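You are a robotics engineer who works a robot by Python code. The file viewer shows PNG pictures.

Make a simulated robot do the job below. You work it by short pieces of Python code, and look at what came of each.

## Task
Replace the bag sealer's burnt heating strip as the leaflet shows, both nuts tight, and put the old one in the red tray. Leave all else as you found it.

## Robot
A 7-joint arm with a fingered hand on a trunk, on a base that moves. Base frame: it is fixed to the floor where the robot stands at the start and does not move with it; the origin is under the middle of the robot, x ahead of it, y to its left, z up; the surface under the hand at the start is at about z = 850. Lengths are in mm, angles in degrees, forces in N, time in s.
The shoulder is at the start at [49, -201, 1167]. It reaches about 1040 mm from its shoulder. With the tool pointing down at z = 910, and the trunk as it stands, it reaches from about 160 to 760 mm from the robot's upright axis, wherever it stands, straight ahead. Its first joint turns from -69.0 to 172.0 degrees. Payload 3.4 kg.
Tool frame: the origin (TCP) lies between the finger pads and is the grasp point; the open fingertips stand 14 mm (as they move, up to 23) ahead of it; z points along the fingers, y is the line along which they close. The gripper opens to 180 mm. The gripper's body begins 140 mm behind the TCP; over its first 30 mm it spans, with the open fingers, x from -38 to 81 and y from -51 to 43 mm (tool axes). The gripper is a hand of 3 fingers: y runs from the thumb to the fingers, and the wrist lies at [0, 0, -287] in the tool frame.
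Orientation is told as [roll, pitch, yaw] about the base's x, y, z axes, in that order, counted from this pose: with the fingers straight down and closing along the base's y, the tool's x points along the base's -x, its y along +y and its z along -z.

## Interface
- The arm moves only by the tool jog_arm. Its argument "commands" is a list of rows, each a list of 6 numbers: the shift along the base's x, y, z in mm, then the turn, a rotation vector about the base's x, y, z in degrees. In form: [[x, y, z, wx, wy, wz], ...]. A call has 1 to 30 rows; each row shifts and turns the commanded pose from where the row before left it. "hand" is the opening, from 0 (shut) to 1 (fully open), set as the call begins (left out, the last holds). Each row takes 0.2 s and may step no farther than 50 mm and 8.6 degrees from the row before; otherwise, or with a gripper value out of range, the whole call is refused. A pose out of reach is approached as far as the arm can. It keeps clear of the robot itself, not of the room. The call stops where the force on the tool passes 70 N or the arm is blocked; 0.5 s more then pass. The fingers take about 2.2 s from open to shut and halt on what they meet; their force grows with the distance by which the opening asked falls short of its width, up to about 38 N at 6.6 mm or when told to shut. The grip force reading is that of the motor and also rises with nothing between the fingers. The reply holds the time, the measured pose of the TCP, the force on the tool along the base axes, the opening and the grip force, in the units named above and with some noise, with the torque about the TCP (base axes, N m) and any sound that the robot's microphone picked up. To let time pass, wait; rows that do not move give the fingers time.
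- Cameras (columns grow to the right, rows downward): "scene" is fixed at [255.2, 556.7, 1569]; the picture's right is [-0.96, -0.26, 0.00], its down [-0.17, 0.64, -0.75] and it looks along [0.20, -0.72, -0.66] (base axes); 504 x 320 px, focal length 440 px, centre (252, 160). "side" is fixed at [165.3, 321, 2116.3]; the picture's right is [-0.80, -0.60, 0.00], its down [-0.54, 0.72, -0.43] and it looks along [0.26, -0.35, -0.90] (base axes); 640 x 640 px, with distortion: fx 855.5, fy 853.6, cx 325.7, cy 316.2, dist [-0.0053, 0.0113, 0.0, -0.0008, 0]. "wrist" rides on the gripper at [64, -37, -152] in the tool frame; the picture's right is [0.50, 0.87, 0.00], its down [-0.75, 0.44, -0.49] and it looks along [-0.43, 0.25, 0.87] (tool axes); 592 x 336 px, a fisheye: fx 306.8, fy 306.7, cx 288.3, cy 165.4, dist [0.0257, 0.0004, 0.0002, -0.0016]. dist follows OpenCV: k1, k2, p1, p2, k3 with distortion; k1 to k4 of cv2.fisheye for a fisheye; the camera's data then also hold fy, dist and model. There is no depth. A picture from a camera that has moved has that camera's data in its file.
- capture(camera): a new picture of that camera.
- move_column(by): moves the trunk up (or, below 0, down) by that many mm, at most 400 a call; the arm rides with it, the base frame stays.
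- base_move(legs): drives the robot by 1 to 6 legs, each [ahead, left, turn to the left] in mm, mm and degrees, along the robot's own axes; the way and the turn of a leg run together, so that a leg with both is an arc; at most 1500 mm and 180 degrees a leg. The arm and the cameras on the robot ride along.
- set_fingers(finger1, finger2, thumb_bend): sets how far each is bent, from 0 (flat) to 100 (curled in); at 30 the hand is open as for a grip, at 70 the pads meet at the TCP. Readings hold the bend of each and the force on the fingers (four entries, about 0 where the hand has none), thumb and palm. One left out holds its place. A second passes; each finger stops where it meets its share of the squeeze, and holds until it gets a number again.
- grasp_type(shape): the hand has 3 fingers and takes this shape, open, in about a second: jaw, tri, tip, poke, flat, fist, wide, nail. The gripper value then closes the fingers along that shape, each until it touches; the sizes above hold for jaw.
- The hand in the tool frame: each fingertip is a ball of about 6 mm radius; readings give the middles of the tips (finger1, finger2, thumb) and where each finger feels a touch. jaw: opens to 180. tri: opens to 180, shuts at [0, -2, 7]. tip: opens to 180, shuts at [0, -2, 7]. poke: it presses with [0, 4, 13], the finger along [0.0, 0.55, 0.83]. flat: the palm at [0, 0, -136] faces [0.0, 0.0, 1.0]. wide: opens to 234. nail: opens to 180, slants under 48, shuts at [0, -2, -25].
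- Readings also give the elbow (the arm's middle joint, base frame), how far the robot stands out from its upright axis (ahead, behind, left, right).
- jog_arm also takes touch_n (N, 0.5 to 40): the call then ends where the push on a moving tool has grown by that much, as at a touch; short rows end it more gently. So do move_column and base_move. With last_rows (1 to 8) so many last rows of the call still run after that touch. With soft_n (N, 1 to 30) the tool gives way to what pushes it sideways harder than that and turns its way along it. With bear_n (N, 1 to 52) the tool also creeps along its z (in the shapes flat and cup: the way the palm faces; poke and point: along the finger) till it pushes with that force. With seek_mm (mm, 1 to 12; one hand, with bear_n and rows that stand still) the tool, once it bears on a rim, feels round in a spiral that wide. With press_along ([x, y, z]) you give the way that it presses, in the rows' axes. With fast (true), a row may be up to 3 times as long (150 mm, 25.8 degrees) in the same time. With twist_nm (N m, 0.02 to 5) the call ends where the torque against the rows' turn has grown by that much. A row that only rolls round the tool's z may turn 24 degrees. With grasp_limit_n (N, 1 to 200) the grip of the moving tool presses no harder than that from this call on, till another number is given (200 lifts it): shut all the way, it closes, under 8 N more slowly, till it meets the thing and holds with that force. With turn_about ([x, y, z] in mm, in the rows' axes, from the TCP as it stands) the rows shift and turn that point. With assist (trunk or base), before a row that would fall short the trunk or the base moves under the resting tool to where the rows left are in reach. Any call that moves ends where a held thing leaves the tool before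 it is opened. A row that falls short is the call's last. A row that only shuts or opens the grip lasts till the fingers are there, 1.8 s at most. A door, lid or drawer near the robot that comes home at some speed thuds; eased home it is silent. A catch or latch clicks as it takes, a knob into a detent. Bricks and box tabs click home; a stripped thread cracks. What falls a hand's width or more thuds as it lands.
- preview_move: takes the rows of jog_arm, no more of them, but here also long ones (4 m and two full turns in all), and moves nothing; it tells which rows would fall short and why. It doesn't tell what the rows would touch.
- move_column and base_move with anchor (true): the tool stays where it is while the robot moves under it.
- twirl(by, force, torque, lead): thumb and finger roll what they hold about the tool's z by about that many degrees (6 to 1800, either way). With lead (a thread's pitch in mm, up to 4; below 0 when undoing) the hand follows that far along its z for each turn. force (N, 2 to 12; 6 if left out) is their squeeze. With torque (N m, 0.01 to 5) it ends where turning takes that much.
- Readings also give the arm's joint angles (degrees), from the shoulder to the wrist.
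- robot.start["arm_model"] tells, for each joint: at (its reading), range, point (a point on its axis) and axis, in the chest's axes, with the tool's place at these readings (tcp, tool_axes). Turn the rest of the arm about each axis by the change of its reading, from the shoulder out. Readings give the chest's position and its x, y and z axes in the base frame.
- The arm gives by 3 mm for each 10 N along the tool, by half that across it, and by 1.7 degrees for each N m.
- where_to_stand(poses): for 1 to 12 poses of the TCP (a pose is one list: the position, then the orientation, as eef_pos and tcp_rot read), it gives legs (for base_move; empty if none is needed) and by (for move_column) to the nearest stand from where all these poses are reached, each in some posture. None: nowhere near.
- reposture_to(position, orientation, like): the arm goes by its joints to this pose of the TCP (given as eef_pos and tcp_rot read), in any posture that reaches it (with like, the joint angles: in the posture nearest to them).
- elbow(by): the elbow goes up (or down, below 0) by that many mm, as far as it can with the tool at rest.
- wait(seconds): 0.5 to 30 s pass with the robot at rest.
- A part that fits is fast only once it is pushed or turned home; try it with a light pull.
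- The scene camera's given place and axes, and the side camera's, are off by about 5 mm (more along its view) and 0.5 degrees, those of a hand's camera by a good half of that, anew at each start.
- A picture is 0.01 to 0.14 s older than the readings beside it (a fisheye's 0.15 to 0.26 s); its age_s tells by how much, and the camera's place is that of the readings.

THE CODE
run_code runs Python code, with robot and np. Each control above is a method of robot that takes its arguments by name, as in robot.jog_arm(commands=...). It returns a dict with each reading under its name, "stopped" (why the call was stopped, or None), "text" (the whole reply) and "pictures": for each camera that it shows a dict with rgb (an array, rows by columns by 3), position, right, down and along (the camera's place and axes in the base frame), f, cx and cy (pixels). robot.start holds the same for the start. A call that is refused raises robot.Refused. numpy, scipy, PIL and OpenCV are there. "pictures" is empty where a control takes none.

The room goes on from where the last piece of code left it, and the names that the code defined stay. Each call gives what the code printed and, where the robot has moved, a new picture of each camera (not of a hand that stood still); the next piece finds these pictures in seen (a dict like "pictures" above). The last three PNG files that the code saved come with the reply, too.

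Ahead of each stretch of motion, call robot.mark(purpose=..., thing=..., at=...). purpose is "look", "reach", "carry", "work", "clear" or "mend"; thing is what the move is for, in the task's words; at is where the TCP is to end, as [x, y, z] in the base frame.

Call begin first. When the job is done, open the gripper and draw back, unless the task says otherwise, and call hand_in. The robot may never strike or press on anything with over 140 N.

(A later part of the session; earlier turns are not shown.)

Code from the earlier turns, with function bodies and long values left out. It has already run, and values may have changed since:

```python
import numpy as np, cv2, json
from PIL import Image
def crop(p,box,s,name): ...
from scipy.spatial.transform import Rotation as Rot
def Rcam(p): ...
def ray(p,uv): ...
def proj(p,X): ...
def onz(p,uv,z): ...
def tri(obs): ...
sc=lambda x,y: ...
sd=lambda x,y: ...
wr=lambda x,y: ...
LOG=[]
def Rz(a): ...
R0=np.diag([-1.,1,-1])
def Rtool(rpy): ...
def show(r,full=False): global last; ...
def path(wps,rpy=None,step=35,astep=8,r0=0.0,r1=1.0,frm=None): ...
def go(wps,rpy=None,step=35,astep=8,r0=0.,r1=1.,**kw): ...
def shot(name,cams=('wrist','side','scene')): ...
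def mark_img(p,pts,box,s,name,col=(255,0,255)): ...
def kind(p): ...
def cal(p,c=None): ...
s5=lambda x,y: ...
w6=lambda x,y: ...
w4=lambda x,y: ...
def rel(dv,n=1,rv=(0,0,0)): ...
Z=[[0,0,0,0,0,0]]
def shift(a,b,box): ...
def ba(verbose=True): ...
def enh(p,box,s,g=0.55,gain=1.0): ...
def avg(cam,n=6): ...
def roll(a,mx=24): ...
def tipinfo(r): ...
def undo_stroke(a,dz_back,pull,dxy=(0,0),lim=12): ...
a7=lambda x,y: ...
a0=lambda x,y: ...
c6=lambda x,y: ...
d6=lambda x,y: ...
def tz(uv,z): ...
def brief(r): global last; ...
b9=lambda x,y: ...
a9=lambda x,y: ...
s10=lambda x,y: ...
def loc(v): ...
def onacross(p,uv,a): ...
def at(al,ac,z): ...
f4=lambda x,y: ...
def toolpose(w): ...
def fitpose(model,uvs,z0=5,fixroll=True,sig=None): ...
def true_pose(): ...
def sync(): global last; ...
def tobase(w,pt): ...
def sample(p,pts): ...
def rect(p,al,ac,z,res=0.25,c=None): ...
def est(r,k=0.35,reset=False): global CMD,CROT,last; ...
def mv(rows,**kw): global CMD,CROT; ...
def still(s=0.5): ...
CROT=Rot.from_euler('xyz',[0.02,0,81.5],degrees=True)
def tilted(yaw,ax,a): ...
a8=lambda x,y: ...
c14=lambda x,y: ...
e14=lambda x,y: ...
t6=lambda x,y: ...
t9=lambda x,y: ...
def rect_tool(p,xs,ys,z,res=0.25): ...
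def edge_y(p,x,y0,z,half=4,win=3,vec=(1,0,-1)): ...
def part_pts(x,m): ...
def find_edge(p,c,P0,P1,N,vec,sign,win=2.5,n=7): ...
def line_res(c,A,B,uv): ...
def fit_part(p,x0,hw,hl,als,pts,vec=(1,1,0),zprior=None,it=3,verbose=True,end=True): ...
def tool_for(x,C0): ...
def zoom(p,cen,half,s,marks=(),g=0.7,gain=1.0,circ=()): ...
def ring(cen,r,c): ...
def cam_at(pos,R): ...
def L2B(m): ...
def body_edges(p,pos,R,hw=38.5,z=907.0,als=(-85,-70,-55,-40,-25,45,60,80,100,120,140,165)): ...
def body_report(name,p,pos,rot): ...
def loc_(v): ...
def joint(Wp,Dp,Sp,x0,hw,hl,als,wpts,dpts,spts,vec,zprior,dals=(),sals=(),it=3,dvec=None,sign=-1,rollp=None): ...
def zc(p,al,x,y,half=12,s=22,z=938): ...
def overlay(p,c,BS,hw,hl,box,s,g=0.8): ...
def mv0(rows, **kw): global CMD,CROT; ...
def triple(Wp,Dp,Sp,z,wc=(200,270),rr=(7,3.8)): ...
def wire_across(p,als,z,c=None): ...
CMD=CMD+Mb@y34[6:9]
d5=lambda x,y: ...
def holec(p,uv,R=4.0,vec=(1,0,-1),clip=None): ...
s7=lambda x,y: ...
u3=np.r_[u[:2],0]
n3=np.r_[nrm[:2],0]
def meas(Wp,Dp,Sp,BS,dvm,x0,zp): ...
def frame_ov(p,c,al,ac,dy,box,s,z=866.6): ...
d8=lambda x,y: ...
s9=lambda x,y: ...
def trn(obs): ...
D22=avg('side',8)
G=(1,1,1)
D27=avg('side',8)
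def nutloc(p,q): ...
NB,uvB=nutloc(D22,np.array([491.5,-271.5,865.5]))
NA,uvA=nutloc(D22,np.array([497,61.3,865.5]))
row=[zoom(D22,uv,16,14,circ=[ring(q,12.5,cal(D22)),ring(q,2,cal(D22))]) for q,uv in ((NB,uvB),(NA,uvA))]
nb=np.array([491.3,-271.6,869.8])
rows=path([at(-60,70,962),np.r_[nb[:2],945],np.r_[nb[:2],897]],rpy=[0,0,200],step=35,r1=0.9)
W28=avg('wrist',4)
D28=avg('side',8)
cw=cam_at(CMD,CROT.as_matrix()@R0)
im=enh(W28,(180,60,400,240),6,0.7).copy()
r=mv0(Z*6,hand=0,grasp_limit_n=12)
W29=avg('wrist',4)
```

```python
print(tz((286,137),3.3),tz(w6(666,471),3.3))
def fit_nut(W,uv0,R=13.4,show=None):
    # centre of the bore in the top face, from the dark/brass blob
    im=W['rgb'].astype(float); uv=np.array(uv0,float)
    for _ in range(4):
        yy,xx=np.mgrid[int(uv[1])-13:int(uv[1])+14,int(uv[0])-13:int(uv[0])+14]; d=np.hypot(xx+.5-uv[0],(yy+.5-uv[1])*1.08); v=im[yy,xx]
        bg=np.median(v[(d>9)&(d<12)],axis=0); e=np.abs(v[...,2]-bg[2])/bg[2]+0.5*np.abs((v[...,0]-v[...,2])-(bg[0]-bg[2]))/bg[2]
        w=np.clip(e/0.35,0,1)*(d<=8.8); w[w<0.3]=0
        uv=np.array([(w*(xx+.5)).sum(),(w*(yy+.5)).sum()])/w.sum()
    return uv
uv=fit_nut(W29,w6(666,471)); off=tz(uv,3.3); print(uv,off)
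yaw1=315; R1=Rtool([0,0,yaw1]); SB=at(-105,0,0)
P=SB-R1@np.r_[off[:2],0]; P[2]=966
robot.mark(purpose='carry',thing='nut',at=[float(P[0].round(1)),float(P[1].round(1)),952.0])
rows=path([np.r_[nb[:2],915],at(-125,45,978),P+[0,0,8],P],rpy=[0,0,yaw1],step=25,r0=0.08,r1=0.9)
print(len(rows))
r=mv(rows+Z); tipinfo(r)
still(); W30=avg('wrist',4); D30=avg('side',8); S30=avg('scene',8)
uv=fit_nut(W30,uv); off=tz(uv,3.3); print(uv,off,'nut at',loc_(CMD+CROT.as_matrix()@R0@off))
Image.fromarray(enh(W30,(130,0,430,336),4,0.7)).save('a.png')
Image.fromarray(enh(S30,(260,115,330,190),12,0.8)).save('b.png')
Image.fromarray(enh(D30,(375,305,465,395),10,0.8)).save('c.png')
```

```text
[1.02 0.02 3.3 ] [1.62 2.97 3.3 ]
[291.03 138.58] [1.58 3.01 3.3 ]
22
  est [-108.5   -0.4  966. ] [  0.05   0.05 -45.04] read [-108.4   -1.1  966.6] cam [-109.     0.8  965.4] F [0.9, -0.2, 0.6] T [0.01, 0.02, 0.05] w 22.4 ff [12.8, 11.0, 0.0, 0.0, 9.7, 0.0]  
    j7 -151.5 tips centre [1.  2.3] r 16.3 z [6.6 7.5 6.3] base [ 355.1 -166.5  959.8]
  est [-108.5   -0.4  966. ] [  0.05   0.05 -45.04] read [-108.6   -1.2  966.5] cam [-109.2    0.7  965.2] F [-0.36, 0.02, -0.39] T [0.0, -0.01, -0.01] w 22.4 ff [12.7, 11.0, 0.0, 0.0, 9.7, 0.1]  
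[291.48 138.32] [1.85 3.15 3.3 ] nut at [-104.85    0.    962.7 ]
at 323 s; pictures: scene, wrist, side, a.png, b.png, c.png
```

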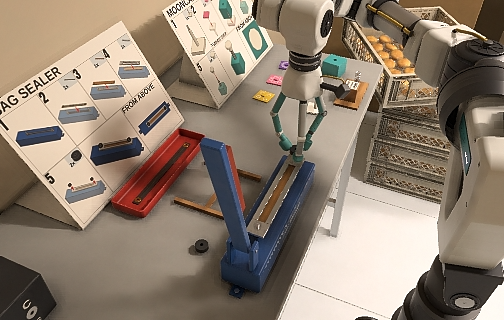

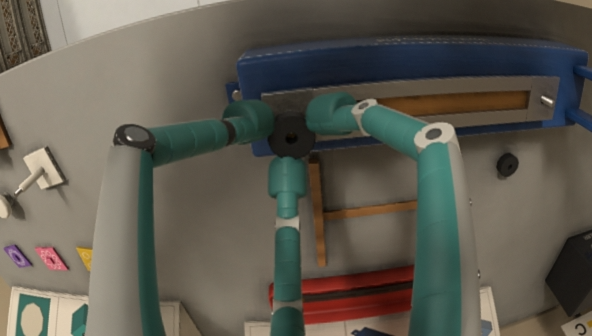

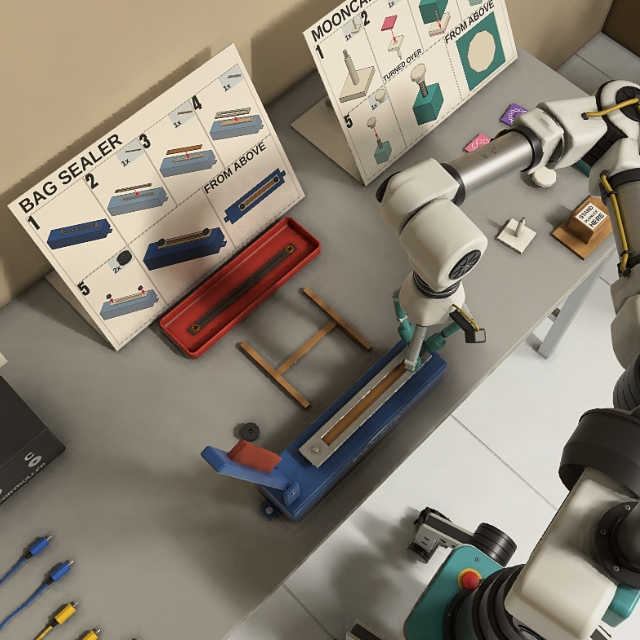

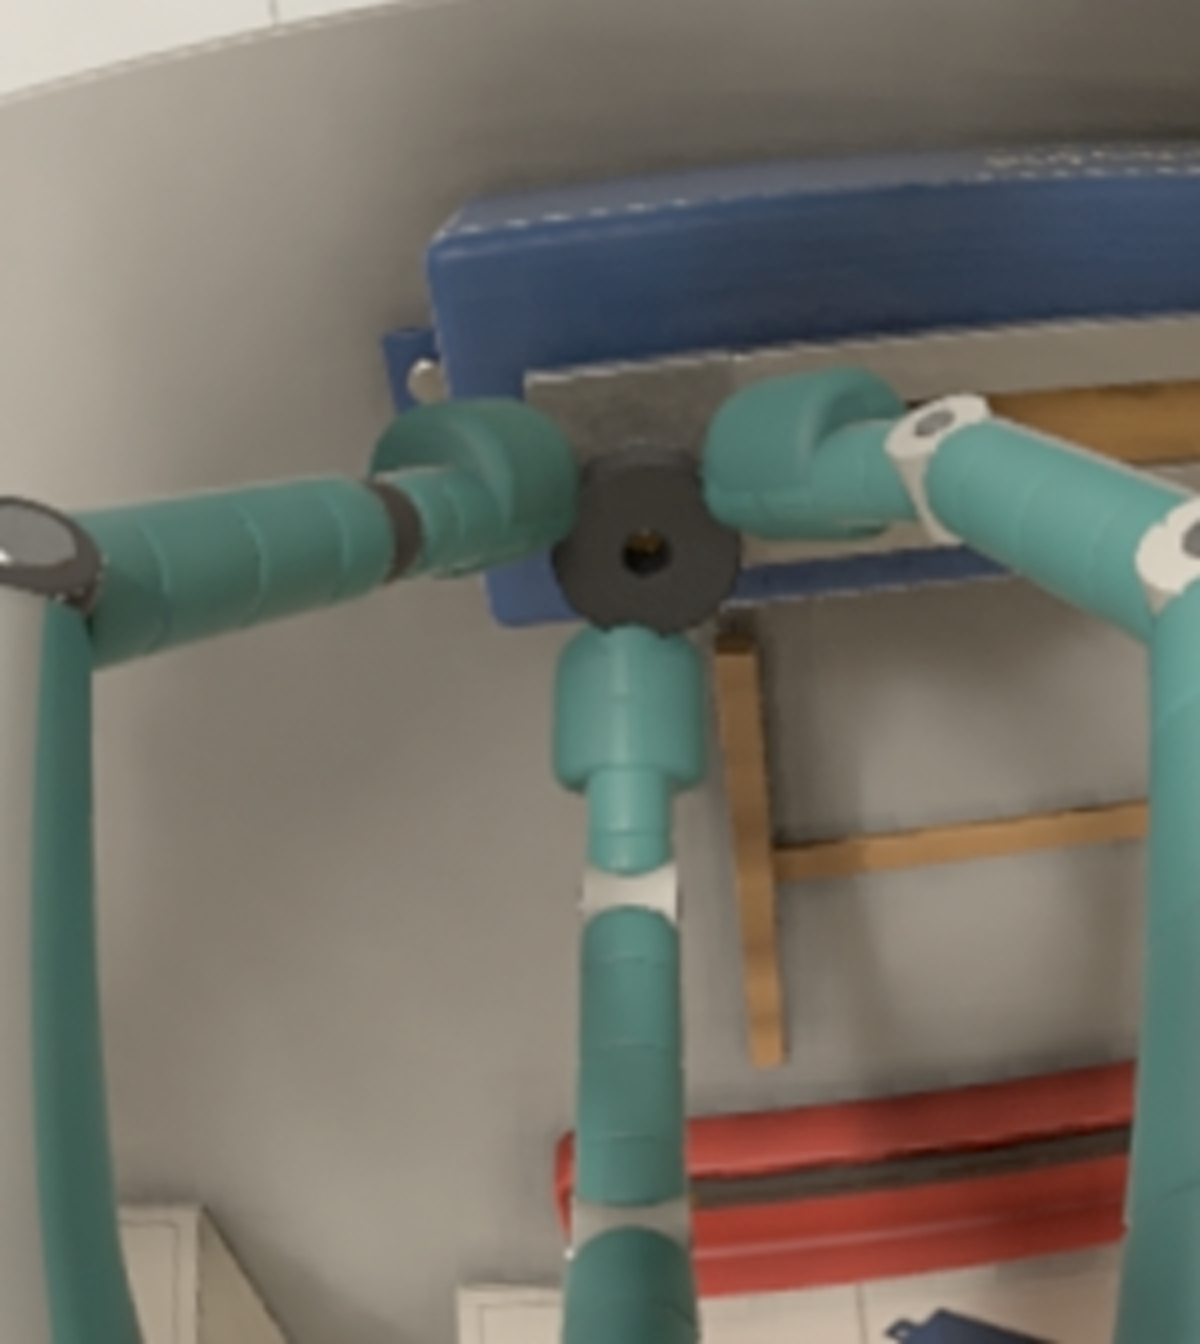

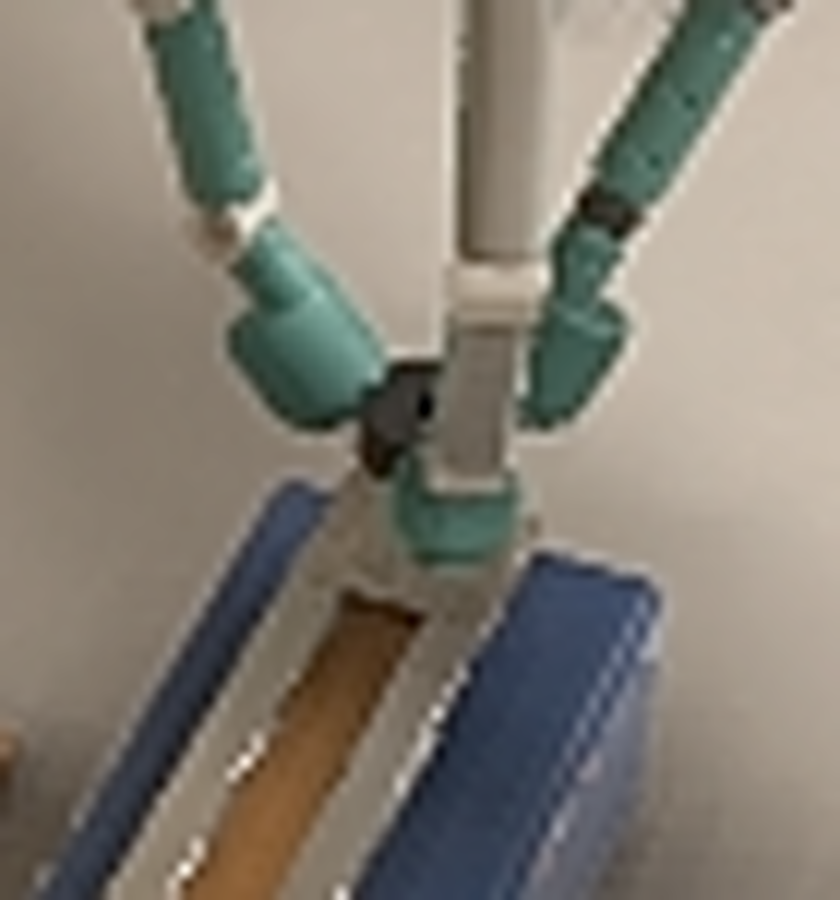

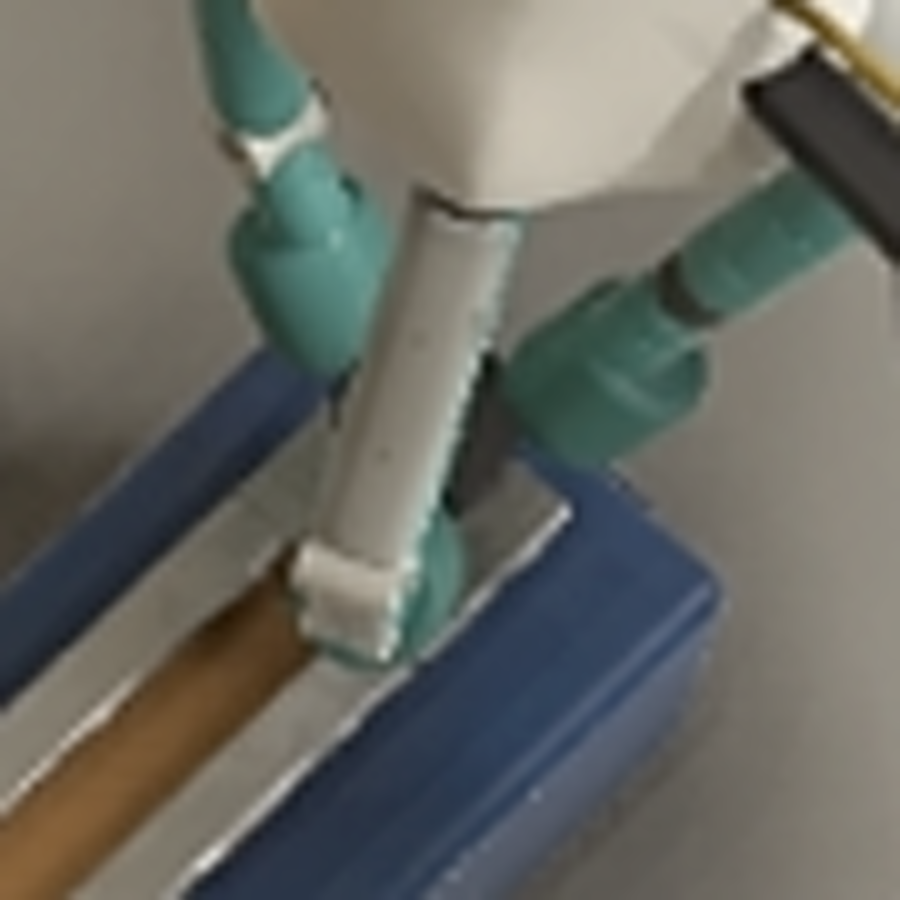

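```python
cd=cal(D28)
FC={k:loc_(onz(cd,d6(*q),929.3)) for k,q in dict(Ap=(53,900),Am=(163,1003),Bp=(744,238),Bm=(853,334)).items()}
print({k:v.round(1) for k,v in FC.items()})
cw=cam_at(CMD,CROT.as_matrix()@R0)
print('wrist Bm',loc_(onz(cw,f4(526,376),929.3)).round(1))
def edge_scan(W,cw,als,ac,z,N,vec,sign):
    o=[]
    for a in als:
        e=find_edge(W,cw,at(a-4,ac,z),at(a+4,ac,z),N,vec,sign,win=3.5)
        if e is not None: o.append(loc_(onz(cw,e[0],z)).round(2)[:2].tolist()+[round(float(e[1]))])
    return o
print('+edge',edge_scan(W30,cw,(-80,-70,-60,40,60,80,100),19,929.3,n3,(1,0,-1),-1))
print('-edge',edge_scan(W30,cw,(-115,-105,-95,-60,-30,0,40,80,100),-19,929.3,-n3,(1,0,-1),-1))
print('side +edge',edge_scan(D28,cd,(-110,-80,-40,0,40,80,110),19,929.3,n3,(1,0,-1),-1))
print('side -edge',edge_scan(D28,cd,(-110,-80,-40,0,40,80,110),-19,929.3,-n3,(1,0,-1),-1))
B=lambda m:np.array([at(q[0],q[1],929.3) for q in np.atleast_2d(m)])
Image.fromarray(overlay(W30,cw,B,19,122,(220,60,580,170),4,0.7)).save('a.png')
```

```text
{'Ap': array([121.3,  18.8, 929.3]), 'Am': array([120.5, -17.5, 929.3]), 'Bp': array([-122.4,   19.5,  929.3]), 'Bm': array([-122.3,  -17.6,  929.3])}
wrist Bm [-121.8  -18.9  929.3]
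+edge [[-80.0, 19.62, 31], [-70.0, 19.74, 28], [-60.0, 19.59, 34], [39.99, 19.01, 37], [59.99, 18.9, 40], [79.99, 18.79, 38], [99.99, 18.73, 33]]
-edge [[-114.99, -19.1, 32], [-104.99, -18.99, 31], [-94.99, -19.34, 29], [-60.0, -18.77, 31], [-30.0, -19.3, 39], [-0.0, -19.41, 40], [39.99, -19.67, 38], [79.99, -20.53, 40], [99.99, -20.67, 37]]
side +edge [[-110.06, 19.92, 40], [-80.06, 20.2, 27], [-40.06, 20.23, 29], [-0.06, 20.27, 28], [39.94, 20.18, 30], [79.94, 20.08, 32], [109.94, 20.15, 31]]
side -edge [[-110.05, -18.64, 38], [-80.06, -18.46, 32], [-40.06, -19.08, 35], [-0.06, -18.76, 42], [39.94, -18.19, 37], [79.94, -18.76, 39], [109.94, -19.1, 45]]
at 323 s; pictures: a.png
```

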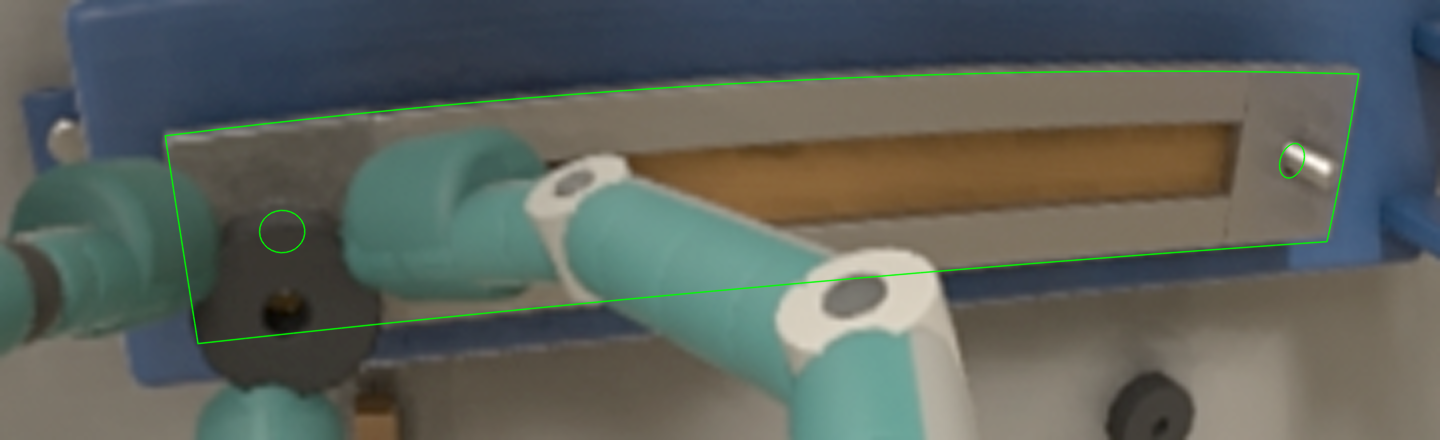

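```python
rows=[list(np.r_[0.2*u3-0.25*n3+[0,0,-2],0,0,0])]+rel([0,0,-14],7)
r=mv0(rows+Z,touch_n=3)
still(); W31=avg('wrist',4); uv=fit_nut(W31,uv); off=tz(uv,3.3); print(uv,off,'nut at',loc_(CMD+CROT.as_matrix()@R0@off))
Image.fromarray(enh(W31,(180,60,400,240),6,0.6)).save('a.png')
```

```text
est [-109.    -0.5  951.4] [  0.13   0.17 -45.22] read [-107.6   -0.9  952.3] cam [-110.4   -0.1  950.6] F [-1.1, 0.3, 2.0] T [0.03, 0.02, 0.0] w 20.9 ff [13.3, 10.0, 0.1, 0.0, 9.4, 0.1] stopped in row 9: the force on the tool changed by as much a 
  est [-109.    -0.5  951.4] [  0.13   0.17 -45.22] read [-107.6   -1.   952.3] cam [-110.5   -0.2  950.6] F [-0.78, 0.4, 0.81] T [0.02, 0.03, 0.01] w 21.0 ff [13.1, 10.0, 0.0, 0.0, 9.6, 0.1]  
[291.26 138.26] [1.82 3.03 3.3 ] nut at [-105.49   -0.18  948.14]
at 326 s; pictures: scene, wrist, side, a.png
```

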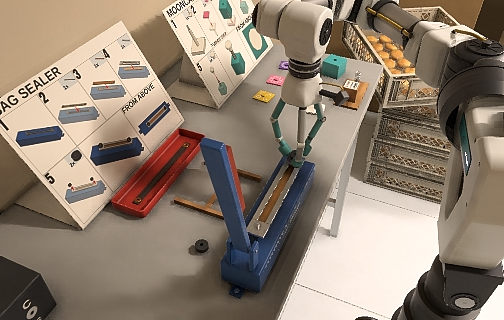

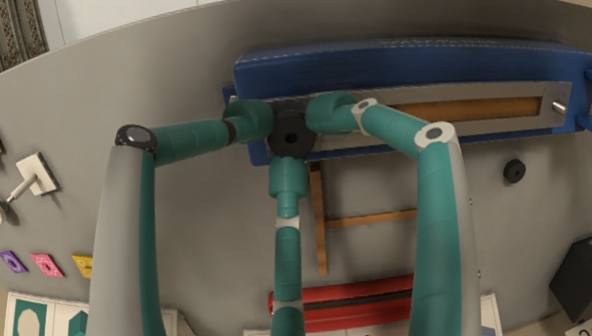

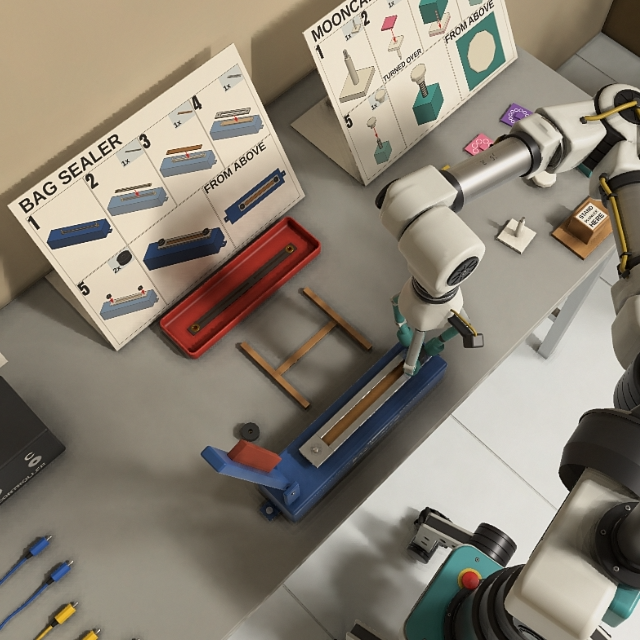

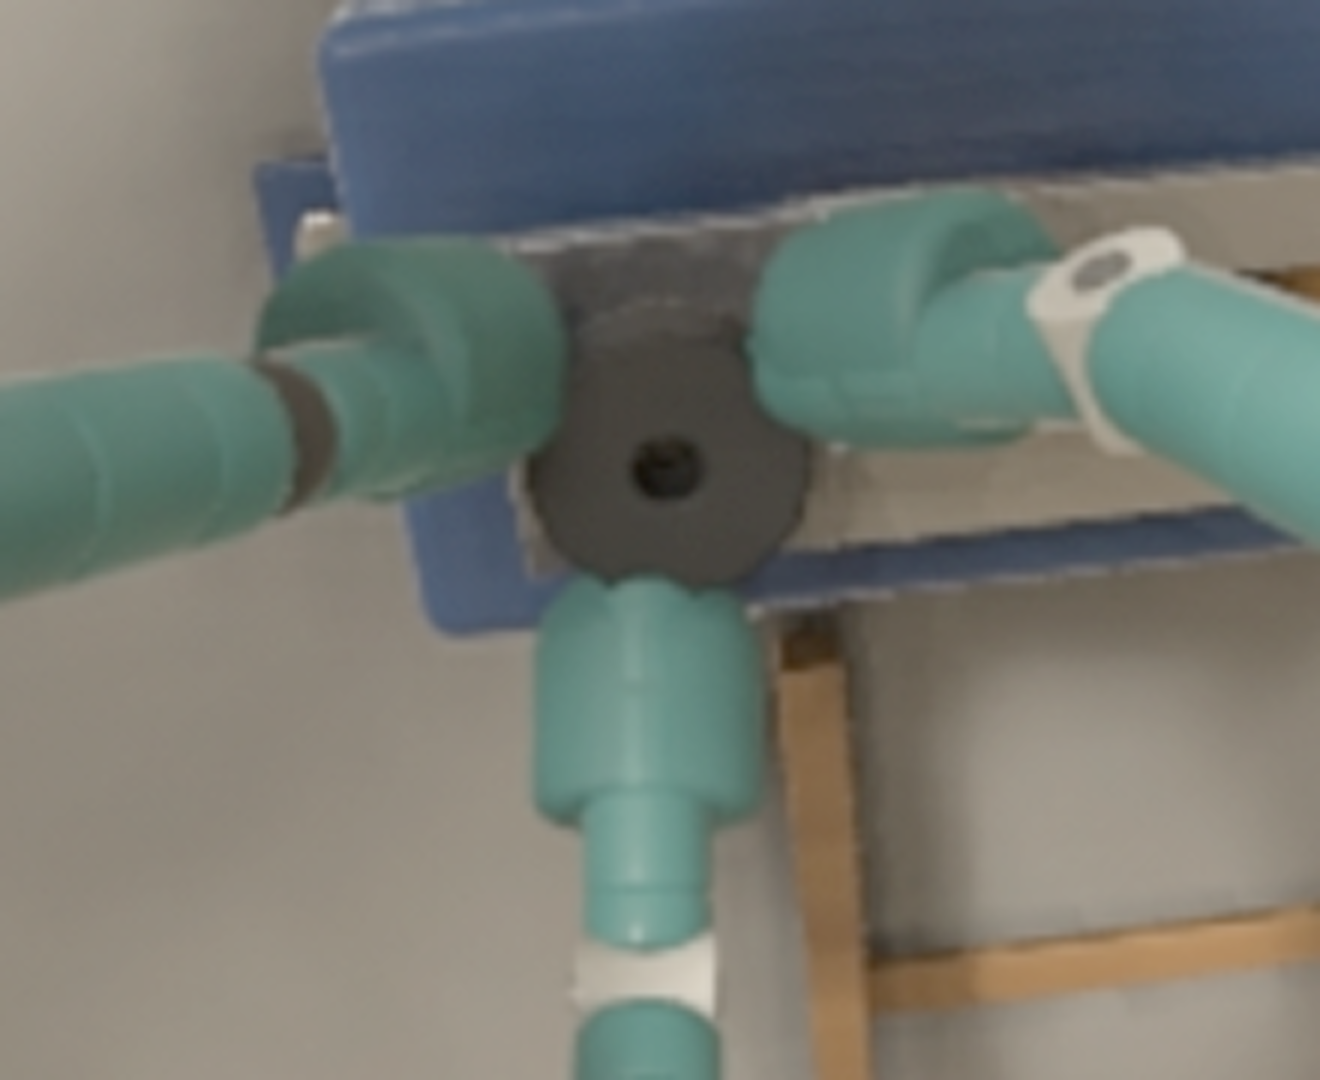

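```python
robot.mark(purpose='work',thing='nut',at=[float(v) for v in at(-105,0,948).round(1)])
ta=CROT.as_matrix()@R0@np.r_[1.6,2.9,0]; ta=[float(v) for v in ta.round(2)]; print(ta)
try:
    r=robot.jog_arm(commands=roll(-300,20)+Z*2,turn_about=ta,bear_n=3,twist_nm=0.25)
except robot.Refused as e:
    print('refused',e)
    r=robot.jog_arm(commands=roll(-238,8.5)+Z*2,turn_about=ta,bear_n=3,twist_nm=0.25)
W=est(r,reset=True); tipinfo(r); print(r['text'][-400:])
W32=avg('wrist',4); uv=fit_nut(W32,uv); off=tz(uv,3.3); print(uv,off,'nut at',loc_(CMD+CROT.as_matrix()@R0@off))
Image.fromarray(enh(W32,(180,60,400,240),6,0.6)).save('a.png')
```

```text
[0.93, 3.18, 0.01]
  est [-106.6    3.5  950.7] [ 0.13 -0.06 14.64] read [-107.4    2.8  951.6] cam [-105.8    4.3  949.7] F [-1.15, -2.03, 2.1] T [-0.04, 0.03, 0.04] w 21.8 ff [13.3, 9.2, 0.0, 0.0, 10.2, 0.0]  
    j7 148.1 tips centre [1.9 3. ] r 16.8 z [5.3 7.5 7.4] base [ 355.6 -165.9  944.9]
]]
joint angles: [95.2, 56.9, -77.3, 129.0, -82.3, 99.9, 148.1]
elbow: [285.1, -505.5, 1175.3]
joints allow a turn about the tool's z of: [20.0, -320.0]
trunk travel left (down, up): [-277.0, 266.0]
robot x, y, heading: [1.4, -0.4, -0.0]
stands out: [469.0, 255.0, 238.0, 585.0]
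chest position: [31.0, -5.5, 1170.6]
chest axes: [[0.9953, 0.0005, -0.0968], [0.0, 1.0, 0.005], [0.0968, -0.005, 0.9953]]
[292.02 138.22] [2.06 3.39 3.3 ] nut at [-104.25    0.3   947.37]
at 330 s; pictures: scene, wrist, side, a.png
```

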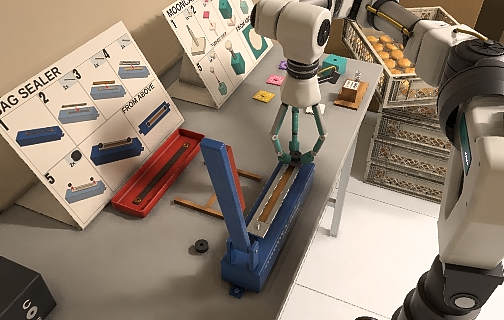

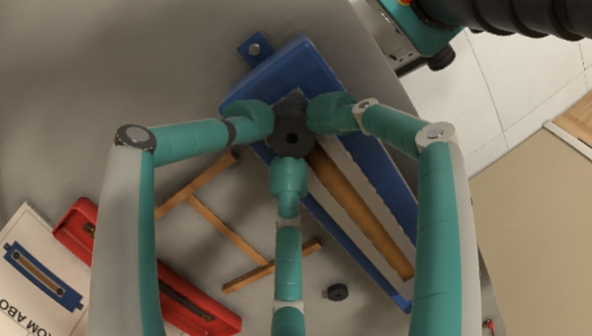

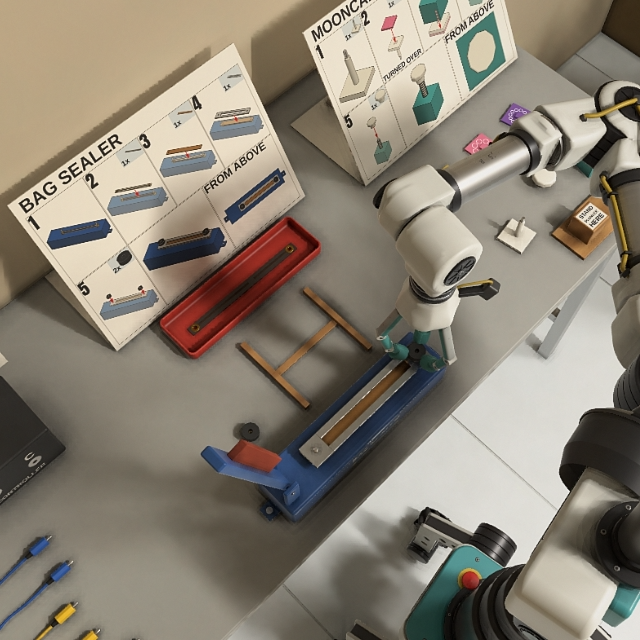

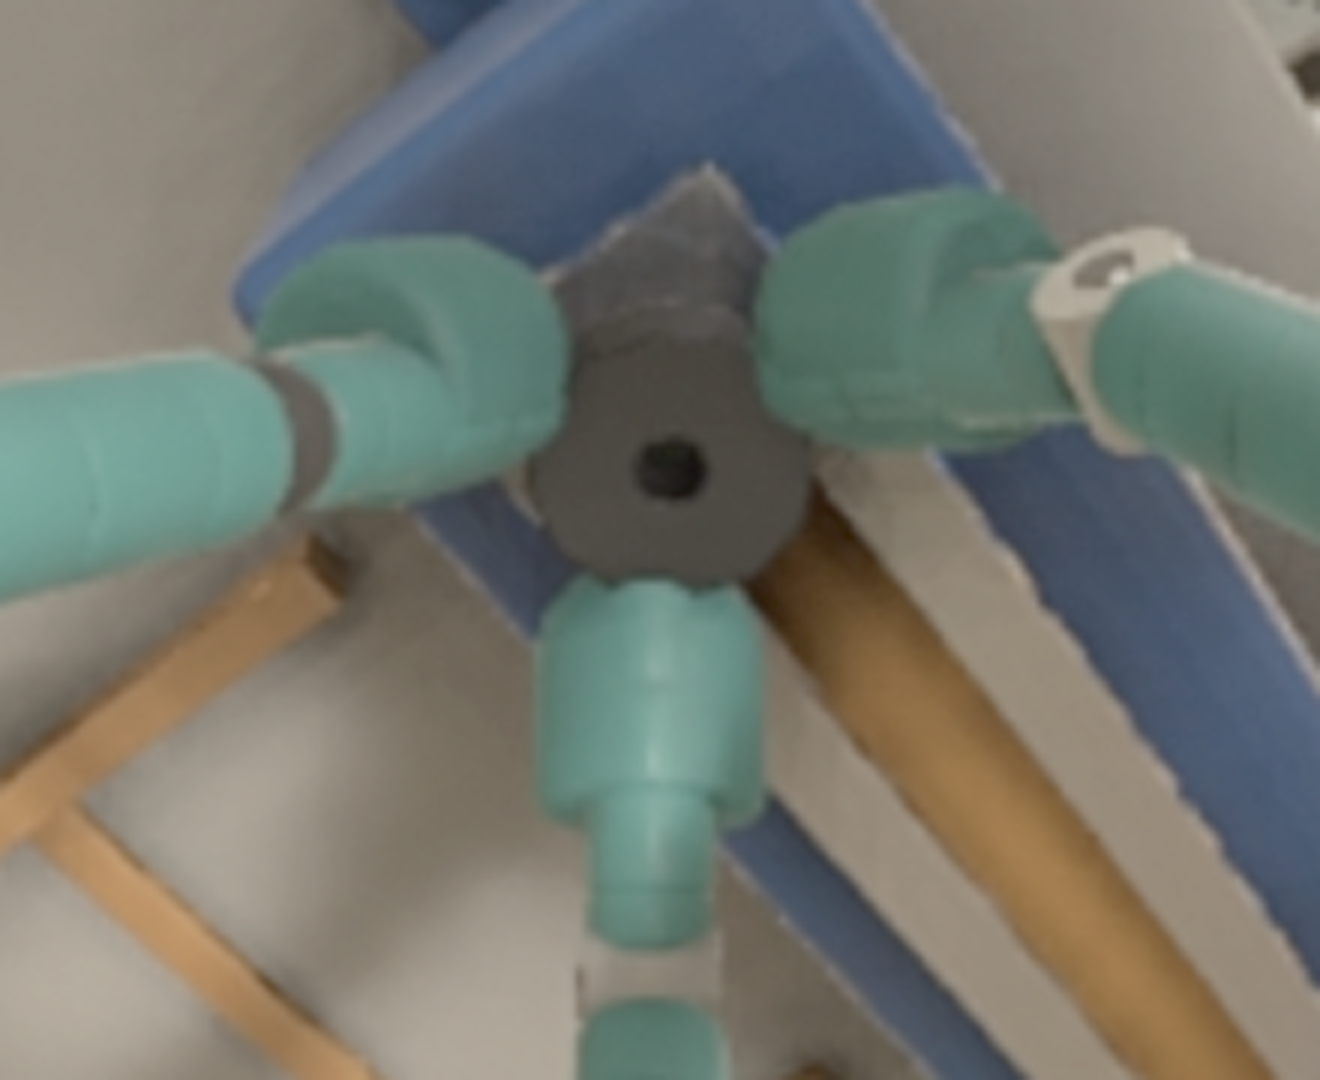

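```python
def yawnow(): return CROT.as_euler('xyz',degrees=True)[2]%360
def stroke(al,zg,y_hi,y_lo,lim=12,tw=0.15,op=0.2,mx=24,ac=0.0):
    # open, centre on the stud while winding back, close, turn clockwise following the thread
    dv=at(al,ac,zg)-CMD; a=y_hi-yawnow()
    lev=(Rot.from_euler('z',yawnow(),degrees=True)*CROT.inv()).as_rotvec(degrees=True)
    r=mv(Z*2+[list(np.r_[dv/2,lev[0]/2,lev[1]/2,8])]*2+roll(a-16),hand=op)
    r=mv0(Z*4,hand=0,grasp_limit_n=lim); tipinfo(r)
    r=robot.jog_arm(commands=roll(y_lo-y_hi,mx)+Z,twist_nm=tw,bear_n=1.5)
    est(r,reset=True); return r
r=stroke(-105,949.0,315,15); print(r['text'][-200:] if r['stopped'] else '')
W33=avg('wrist',4); uv=fit_nut(W33,(286,139)); print(uv,tz(uv,2))
Image.fromarray(enh(W33,(180,60,400,240),6,0.6)).save('a.png')
```

```text
est [-105.4    0.2  948.2] [ -0.02   0.14 -44.85] read [-105.4   -0.6  946.9] cam [-107.1    1.8  946.8] F [-0.3, 0.7, -0.5] T [0.01, 0.03, 0.02] w 37.7 ff [0.0, 0.1, 0.1, 0.0, 0.1, 0.0]  
  est [-105.4    0.2  948.2] [ -0.02   0.14 -44.85] read [-105.4   -1.   946.5] cam [-107.     1.4  946.3] F [-0.65, 0.04, 0.08] T [0.0, 0.01, -0.01] w 25.1 ff [9.8, 9.9, 0.0, 0.0, 10.3, 0.0]  
    j7 -151.3 tips centre [-0.9  0.2] r 17.3 z [6.7 7.3 6. ] base [ 355.5 -166.4  939.8]
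  est [-106.    -0.1  945.2] [-0.05  0.3  15.26] read [-105.4   -0.4  945.9] cam [-106.5    0.2  944.5] F [-1.6, -1.9, 1.2] T [-0.01, -0.01, 0.05] w 25.1 ff [10.4, 11.1, 0.0, 0.0, 10.6, 0.0]  

[285.55 142.45] [-1.57  1.19  2.  ]
at 341 s; pictures: scene, wrist, side, a.png
```

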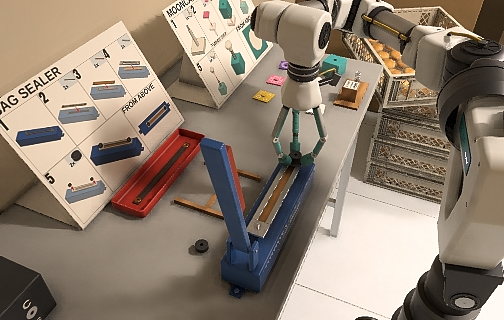

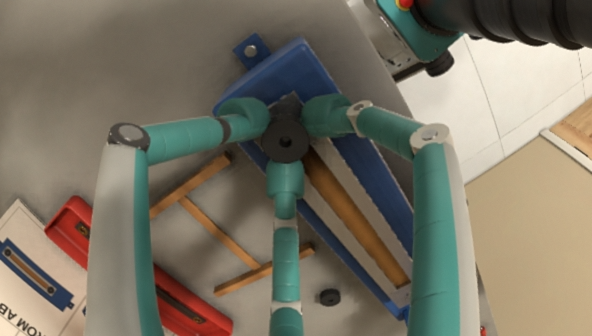

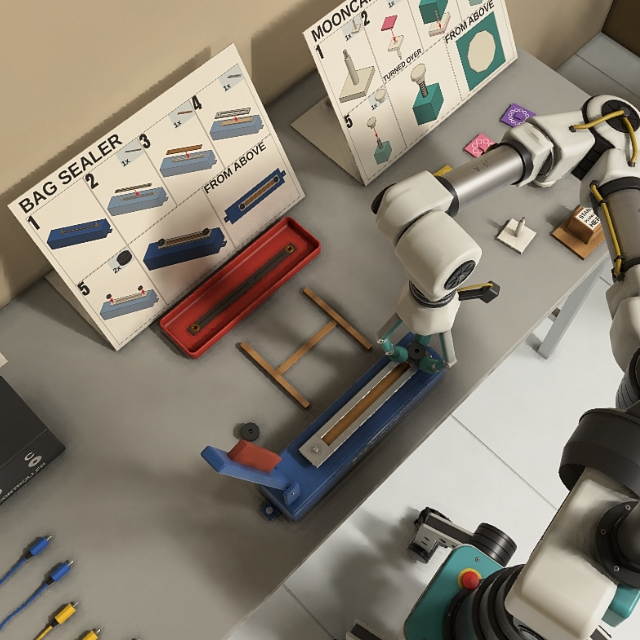

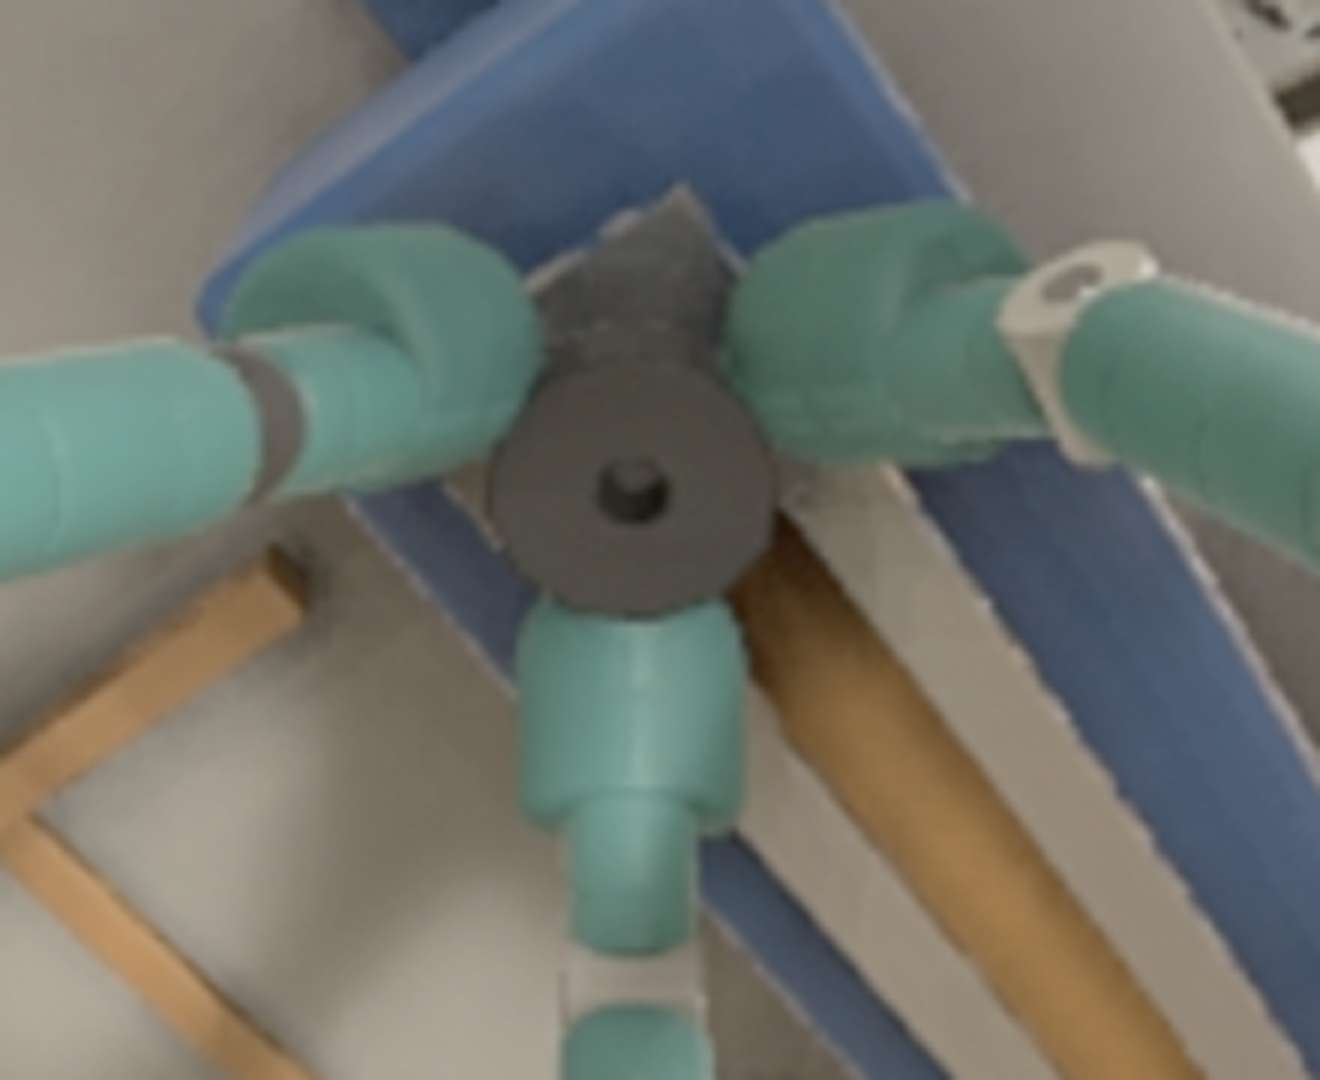

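```python
for zg in (947.6,947.2):
    r=stroke(-105,zg,315,15)
    if r['stopped']: print(r['stopped']); break
W34=avg('wrist',4); uv=fit_nut(W34,(286,139)); print(uv,tz(uv,2))
Image.fromarray(enh(W34,(180,60,400,240),6,0.6)).save('a.png')
```

```text
est [-105.    -0.1  947.6] [ -0.07   0.07 -45.1 ] read [-105.2   -0.3  947. ] cam [-104.9   -0.5  948. ] F [-0.8, -1.0, -0.1] T [0.02, -0.02, 0.01] w 37.4 ff [0.1, 0.0, 0.0, 0.0, 0.0, 0.0]  
  est [-105.    -0.1  947.6] [ -0.07   0.07 -45.1 ] read [-105.    -0.4  946.6] cam [-104.7   -0.7  947.6] F [0.15, 0.35, -0.06] T [0.01, -0.02, 0.02] w 23.5 ff [8.1, 7.6, 0.0, 0.1, 8.1, 0.0]  
    j7 -150.4 tips centre [-0.6 -0.3] r 17.0 z [6.8 6.8 7. ] base [ 355.5 -166.3  939.7]
  est [-103.8    0.5  946.8] [ 0.19 -0.12 14.91] read [-103.5   -0.1  947. ] cam [-104.1    1.   946.6] F [-1.6, 1.9, 0.2] T [-0.03, 0.03, 0.03] w 24.1 ff [8.5, 8.9, 0.0, 0.0, 9.2, 0.0]  
  est [-105.7    0.   947. ] [ -0.03   0.05 -45.04] read [-105.9    0.1  946.5] cam [-107.9   -0.1  946.6] F [-0.6, -0.3, 0.5] T [-0.03, -0.02, -0.03] w 37.0 ff [0.0, 0.0, 0.0, 0.1, 0.0, 0.0]  
  est [-105.7    0.   947. ] [ -0.03   0.05 -45.04] read [-106.1    0.5  946.1] cam [-108.     0.1  946.1] F [0.67, -0.33, 0.24] T [0.0, -0.03, 0.0] w 24.6 ff [11.2, 10.5, 0.0, 0.0, 10.3, 0.1]  
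    j7 -150.7 tips centre [0.4 0.9] r 16.6 z [6.9 6.5 5.6] base [ 356.4 -165.9  939.8]
  est [-105.2    1.   945.1] [-0.29 -0.05 14.75] read [-105.1    0.3  945.6] cam [-105.3    1.7  944.5] F [2.5, -1.2, 3.3] T [0.04, -0.03, 0.05] w 24.7 ff [11.9, 11.2, 0.1, 0.1, 11.1, 0.1]  
[286.25 140.46] [-0.28  0.92  2.  ]
at 361 s; pictures: scene, wrist, side, a.png
```

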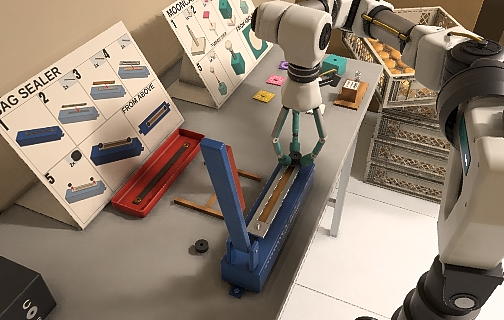

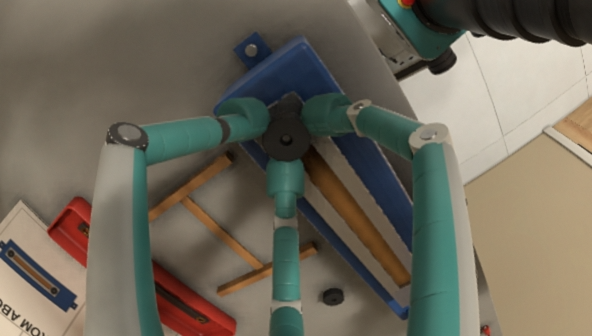

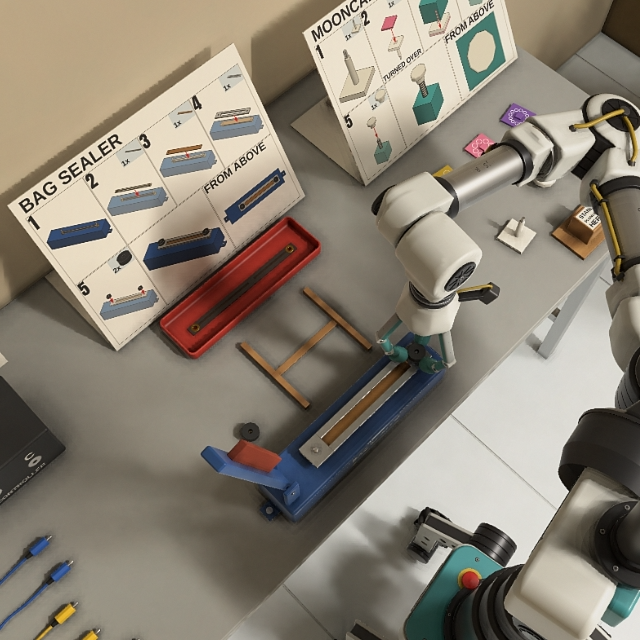

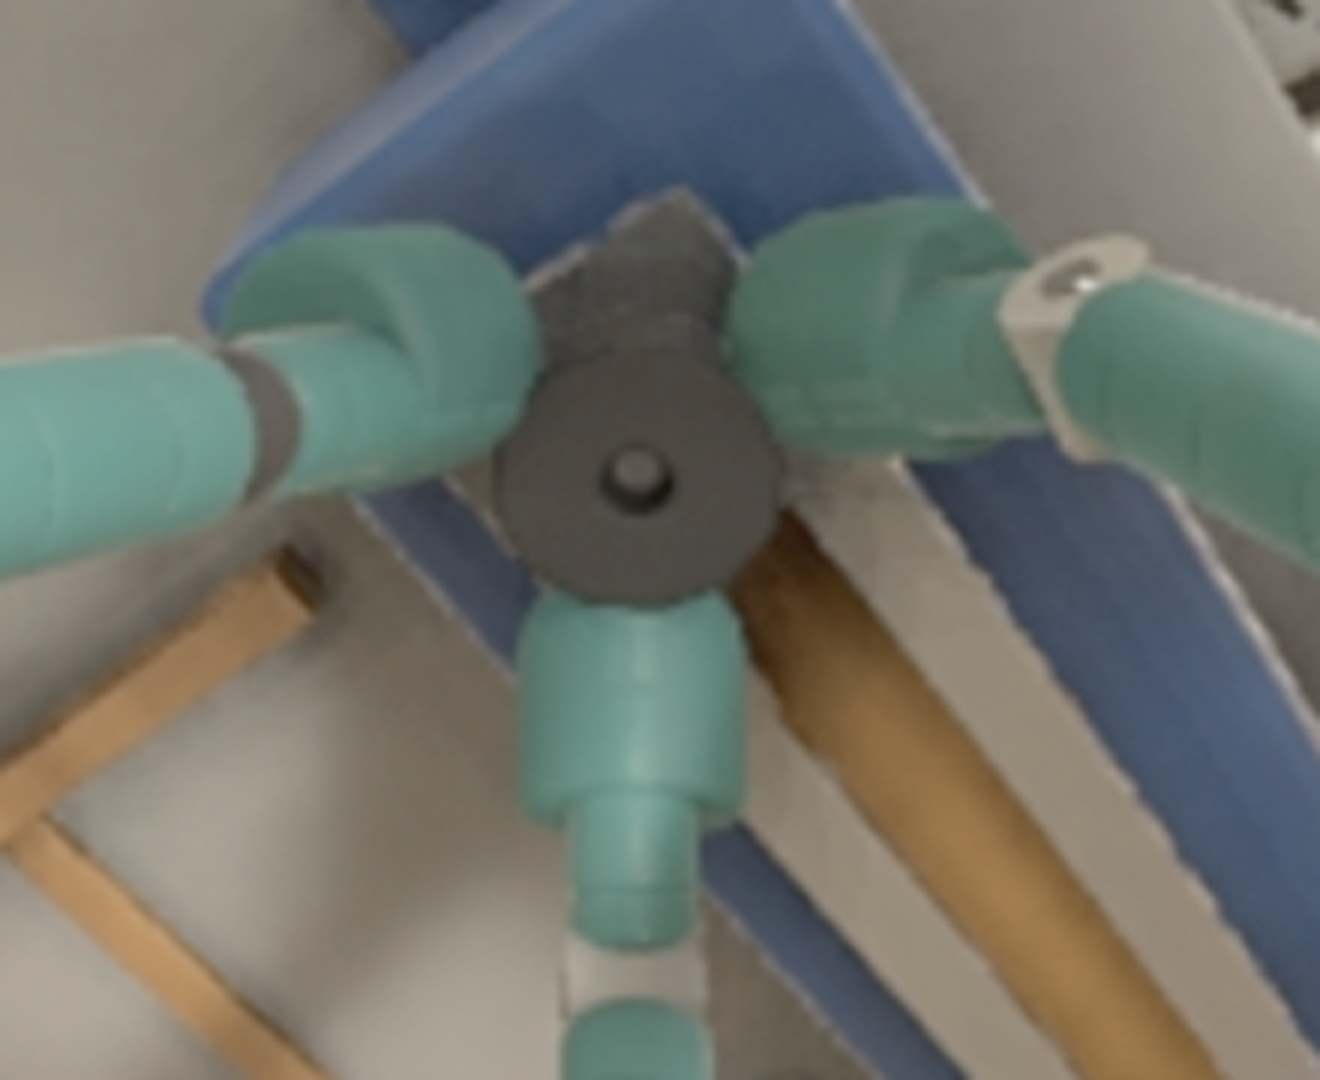

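```python
r=stroke(-105,947.0,315,15,lim=20,tw=0.2,mx=12); print(r['stopped'])
r=robot.wait(seconds=0.5); est(r,k=0); tipinfo(r)
W35=avg('wrist',4); uv=fit_nut(W35,(286,139)); print(uv,tz(uv,2))
Image.fromarray(enh(W35,(180,60,400,240),6,0.6)).save('a.png')
```

```text
est [-105.    -0.2  946.9] [  0.05   0.01 -45.04] read [-104.    -1.5  946.4] cam [-105.8    0.3  947.1] F [-0.3, 0.3, 0.0] T [0.01, 0.02, 0.02] w 35.9 ff [0.0, 0.1, 0.1, 0.0, 0.1, 0.0]  
  est [-105.    -0.2  946.9] [  0.05   0.01 -45.04] read [-104.4   -1.4  945.5] cam [-106.    -0.1  945. ] F [-0.23, -0.1, 0.01] T [-0.01, -0.01, -0.03] w 23.4 ff [11.2, 13.4, 0.0, 0.0, 13.7, 0.0]  
    j7 -150.7 tips centre [-1.1  0.9] r 16.6 z [6.7 7.5 5.7] base [ 355.9 -165.   938.9]
  est [-106.8   -0.9  944.3] [-0.07 -0.08 15.39] read [-107.    -2.1  944.3] cam [-106.5    0.4  944.3] F [-0.6, -2.6, 1.5] T [-0.01, -0.02, 0.11] w 23.9 ff [18.4, 21.1, 0.0, 0.1, 19.0, 0.0]  
None
  est [-106.8   -0.9  944.3] [-0.07 -0.08 15.39] read [-107.    -2.1  944.3] cam [-106.9   -0.9  944.1] F [-0.05, -3.53, 0.84] T [0.01, -0.03, 0.1] w 23.9 ff [18.2, 21.1, 0.1, 0.1, 19.0, 0.0]  
    j7 149.1 tips centre [-1.4  0.9] r 16.4 z [5.8 7.5 5.8] base [ 354.5 -166.1  937.9]
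[285.41 143.42] [-2.15  1.43  2.  ]
at 374 s; pictures: scene, wrist, side, a.png
```

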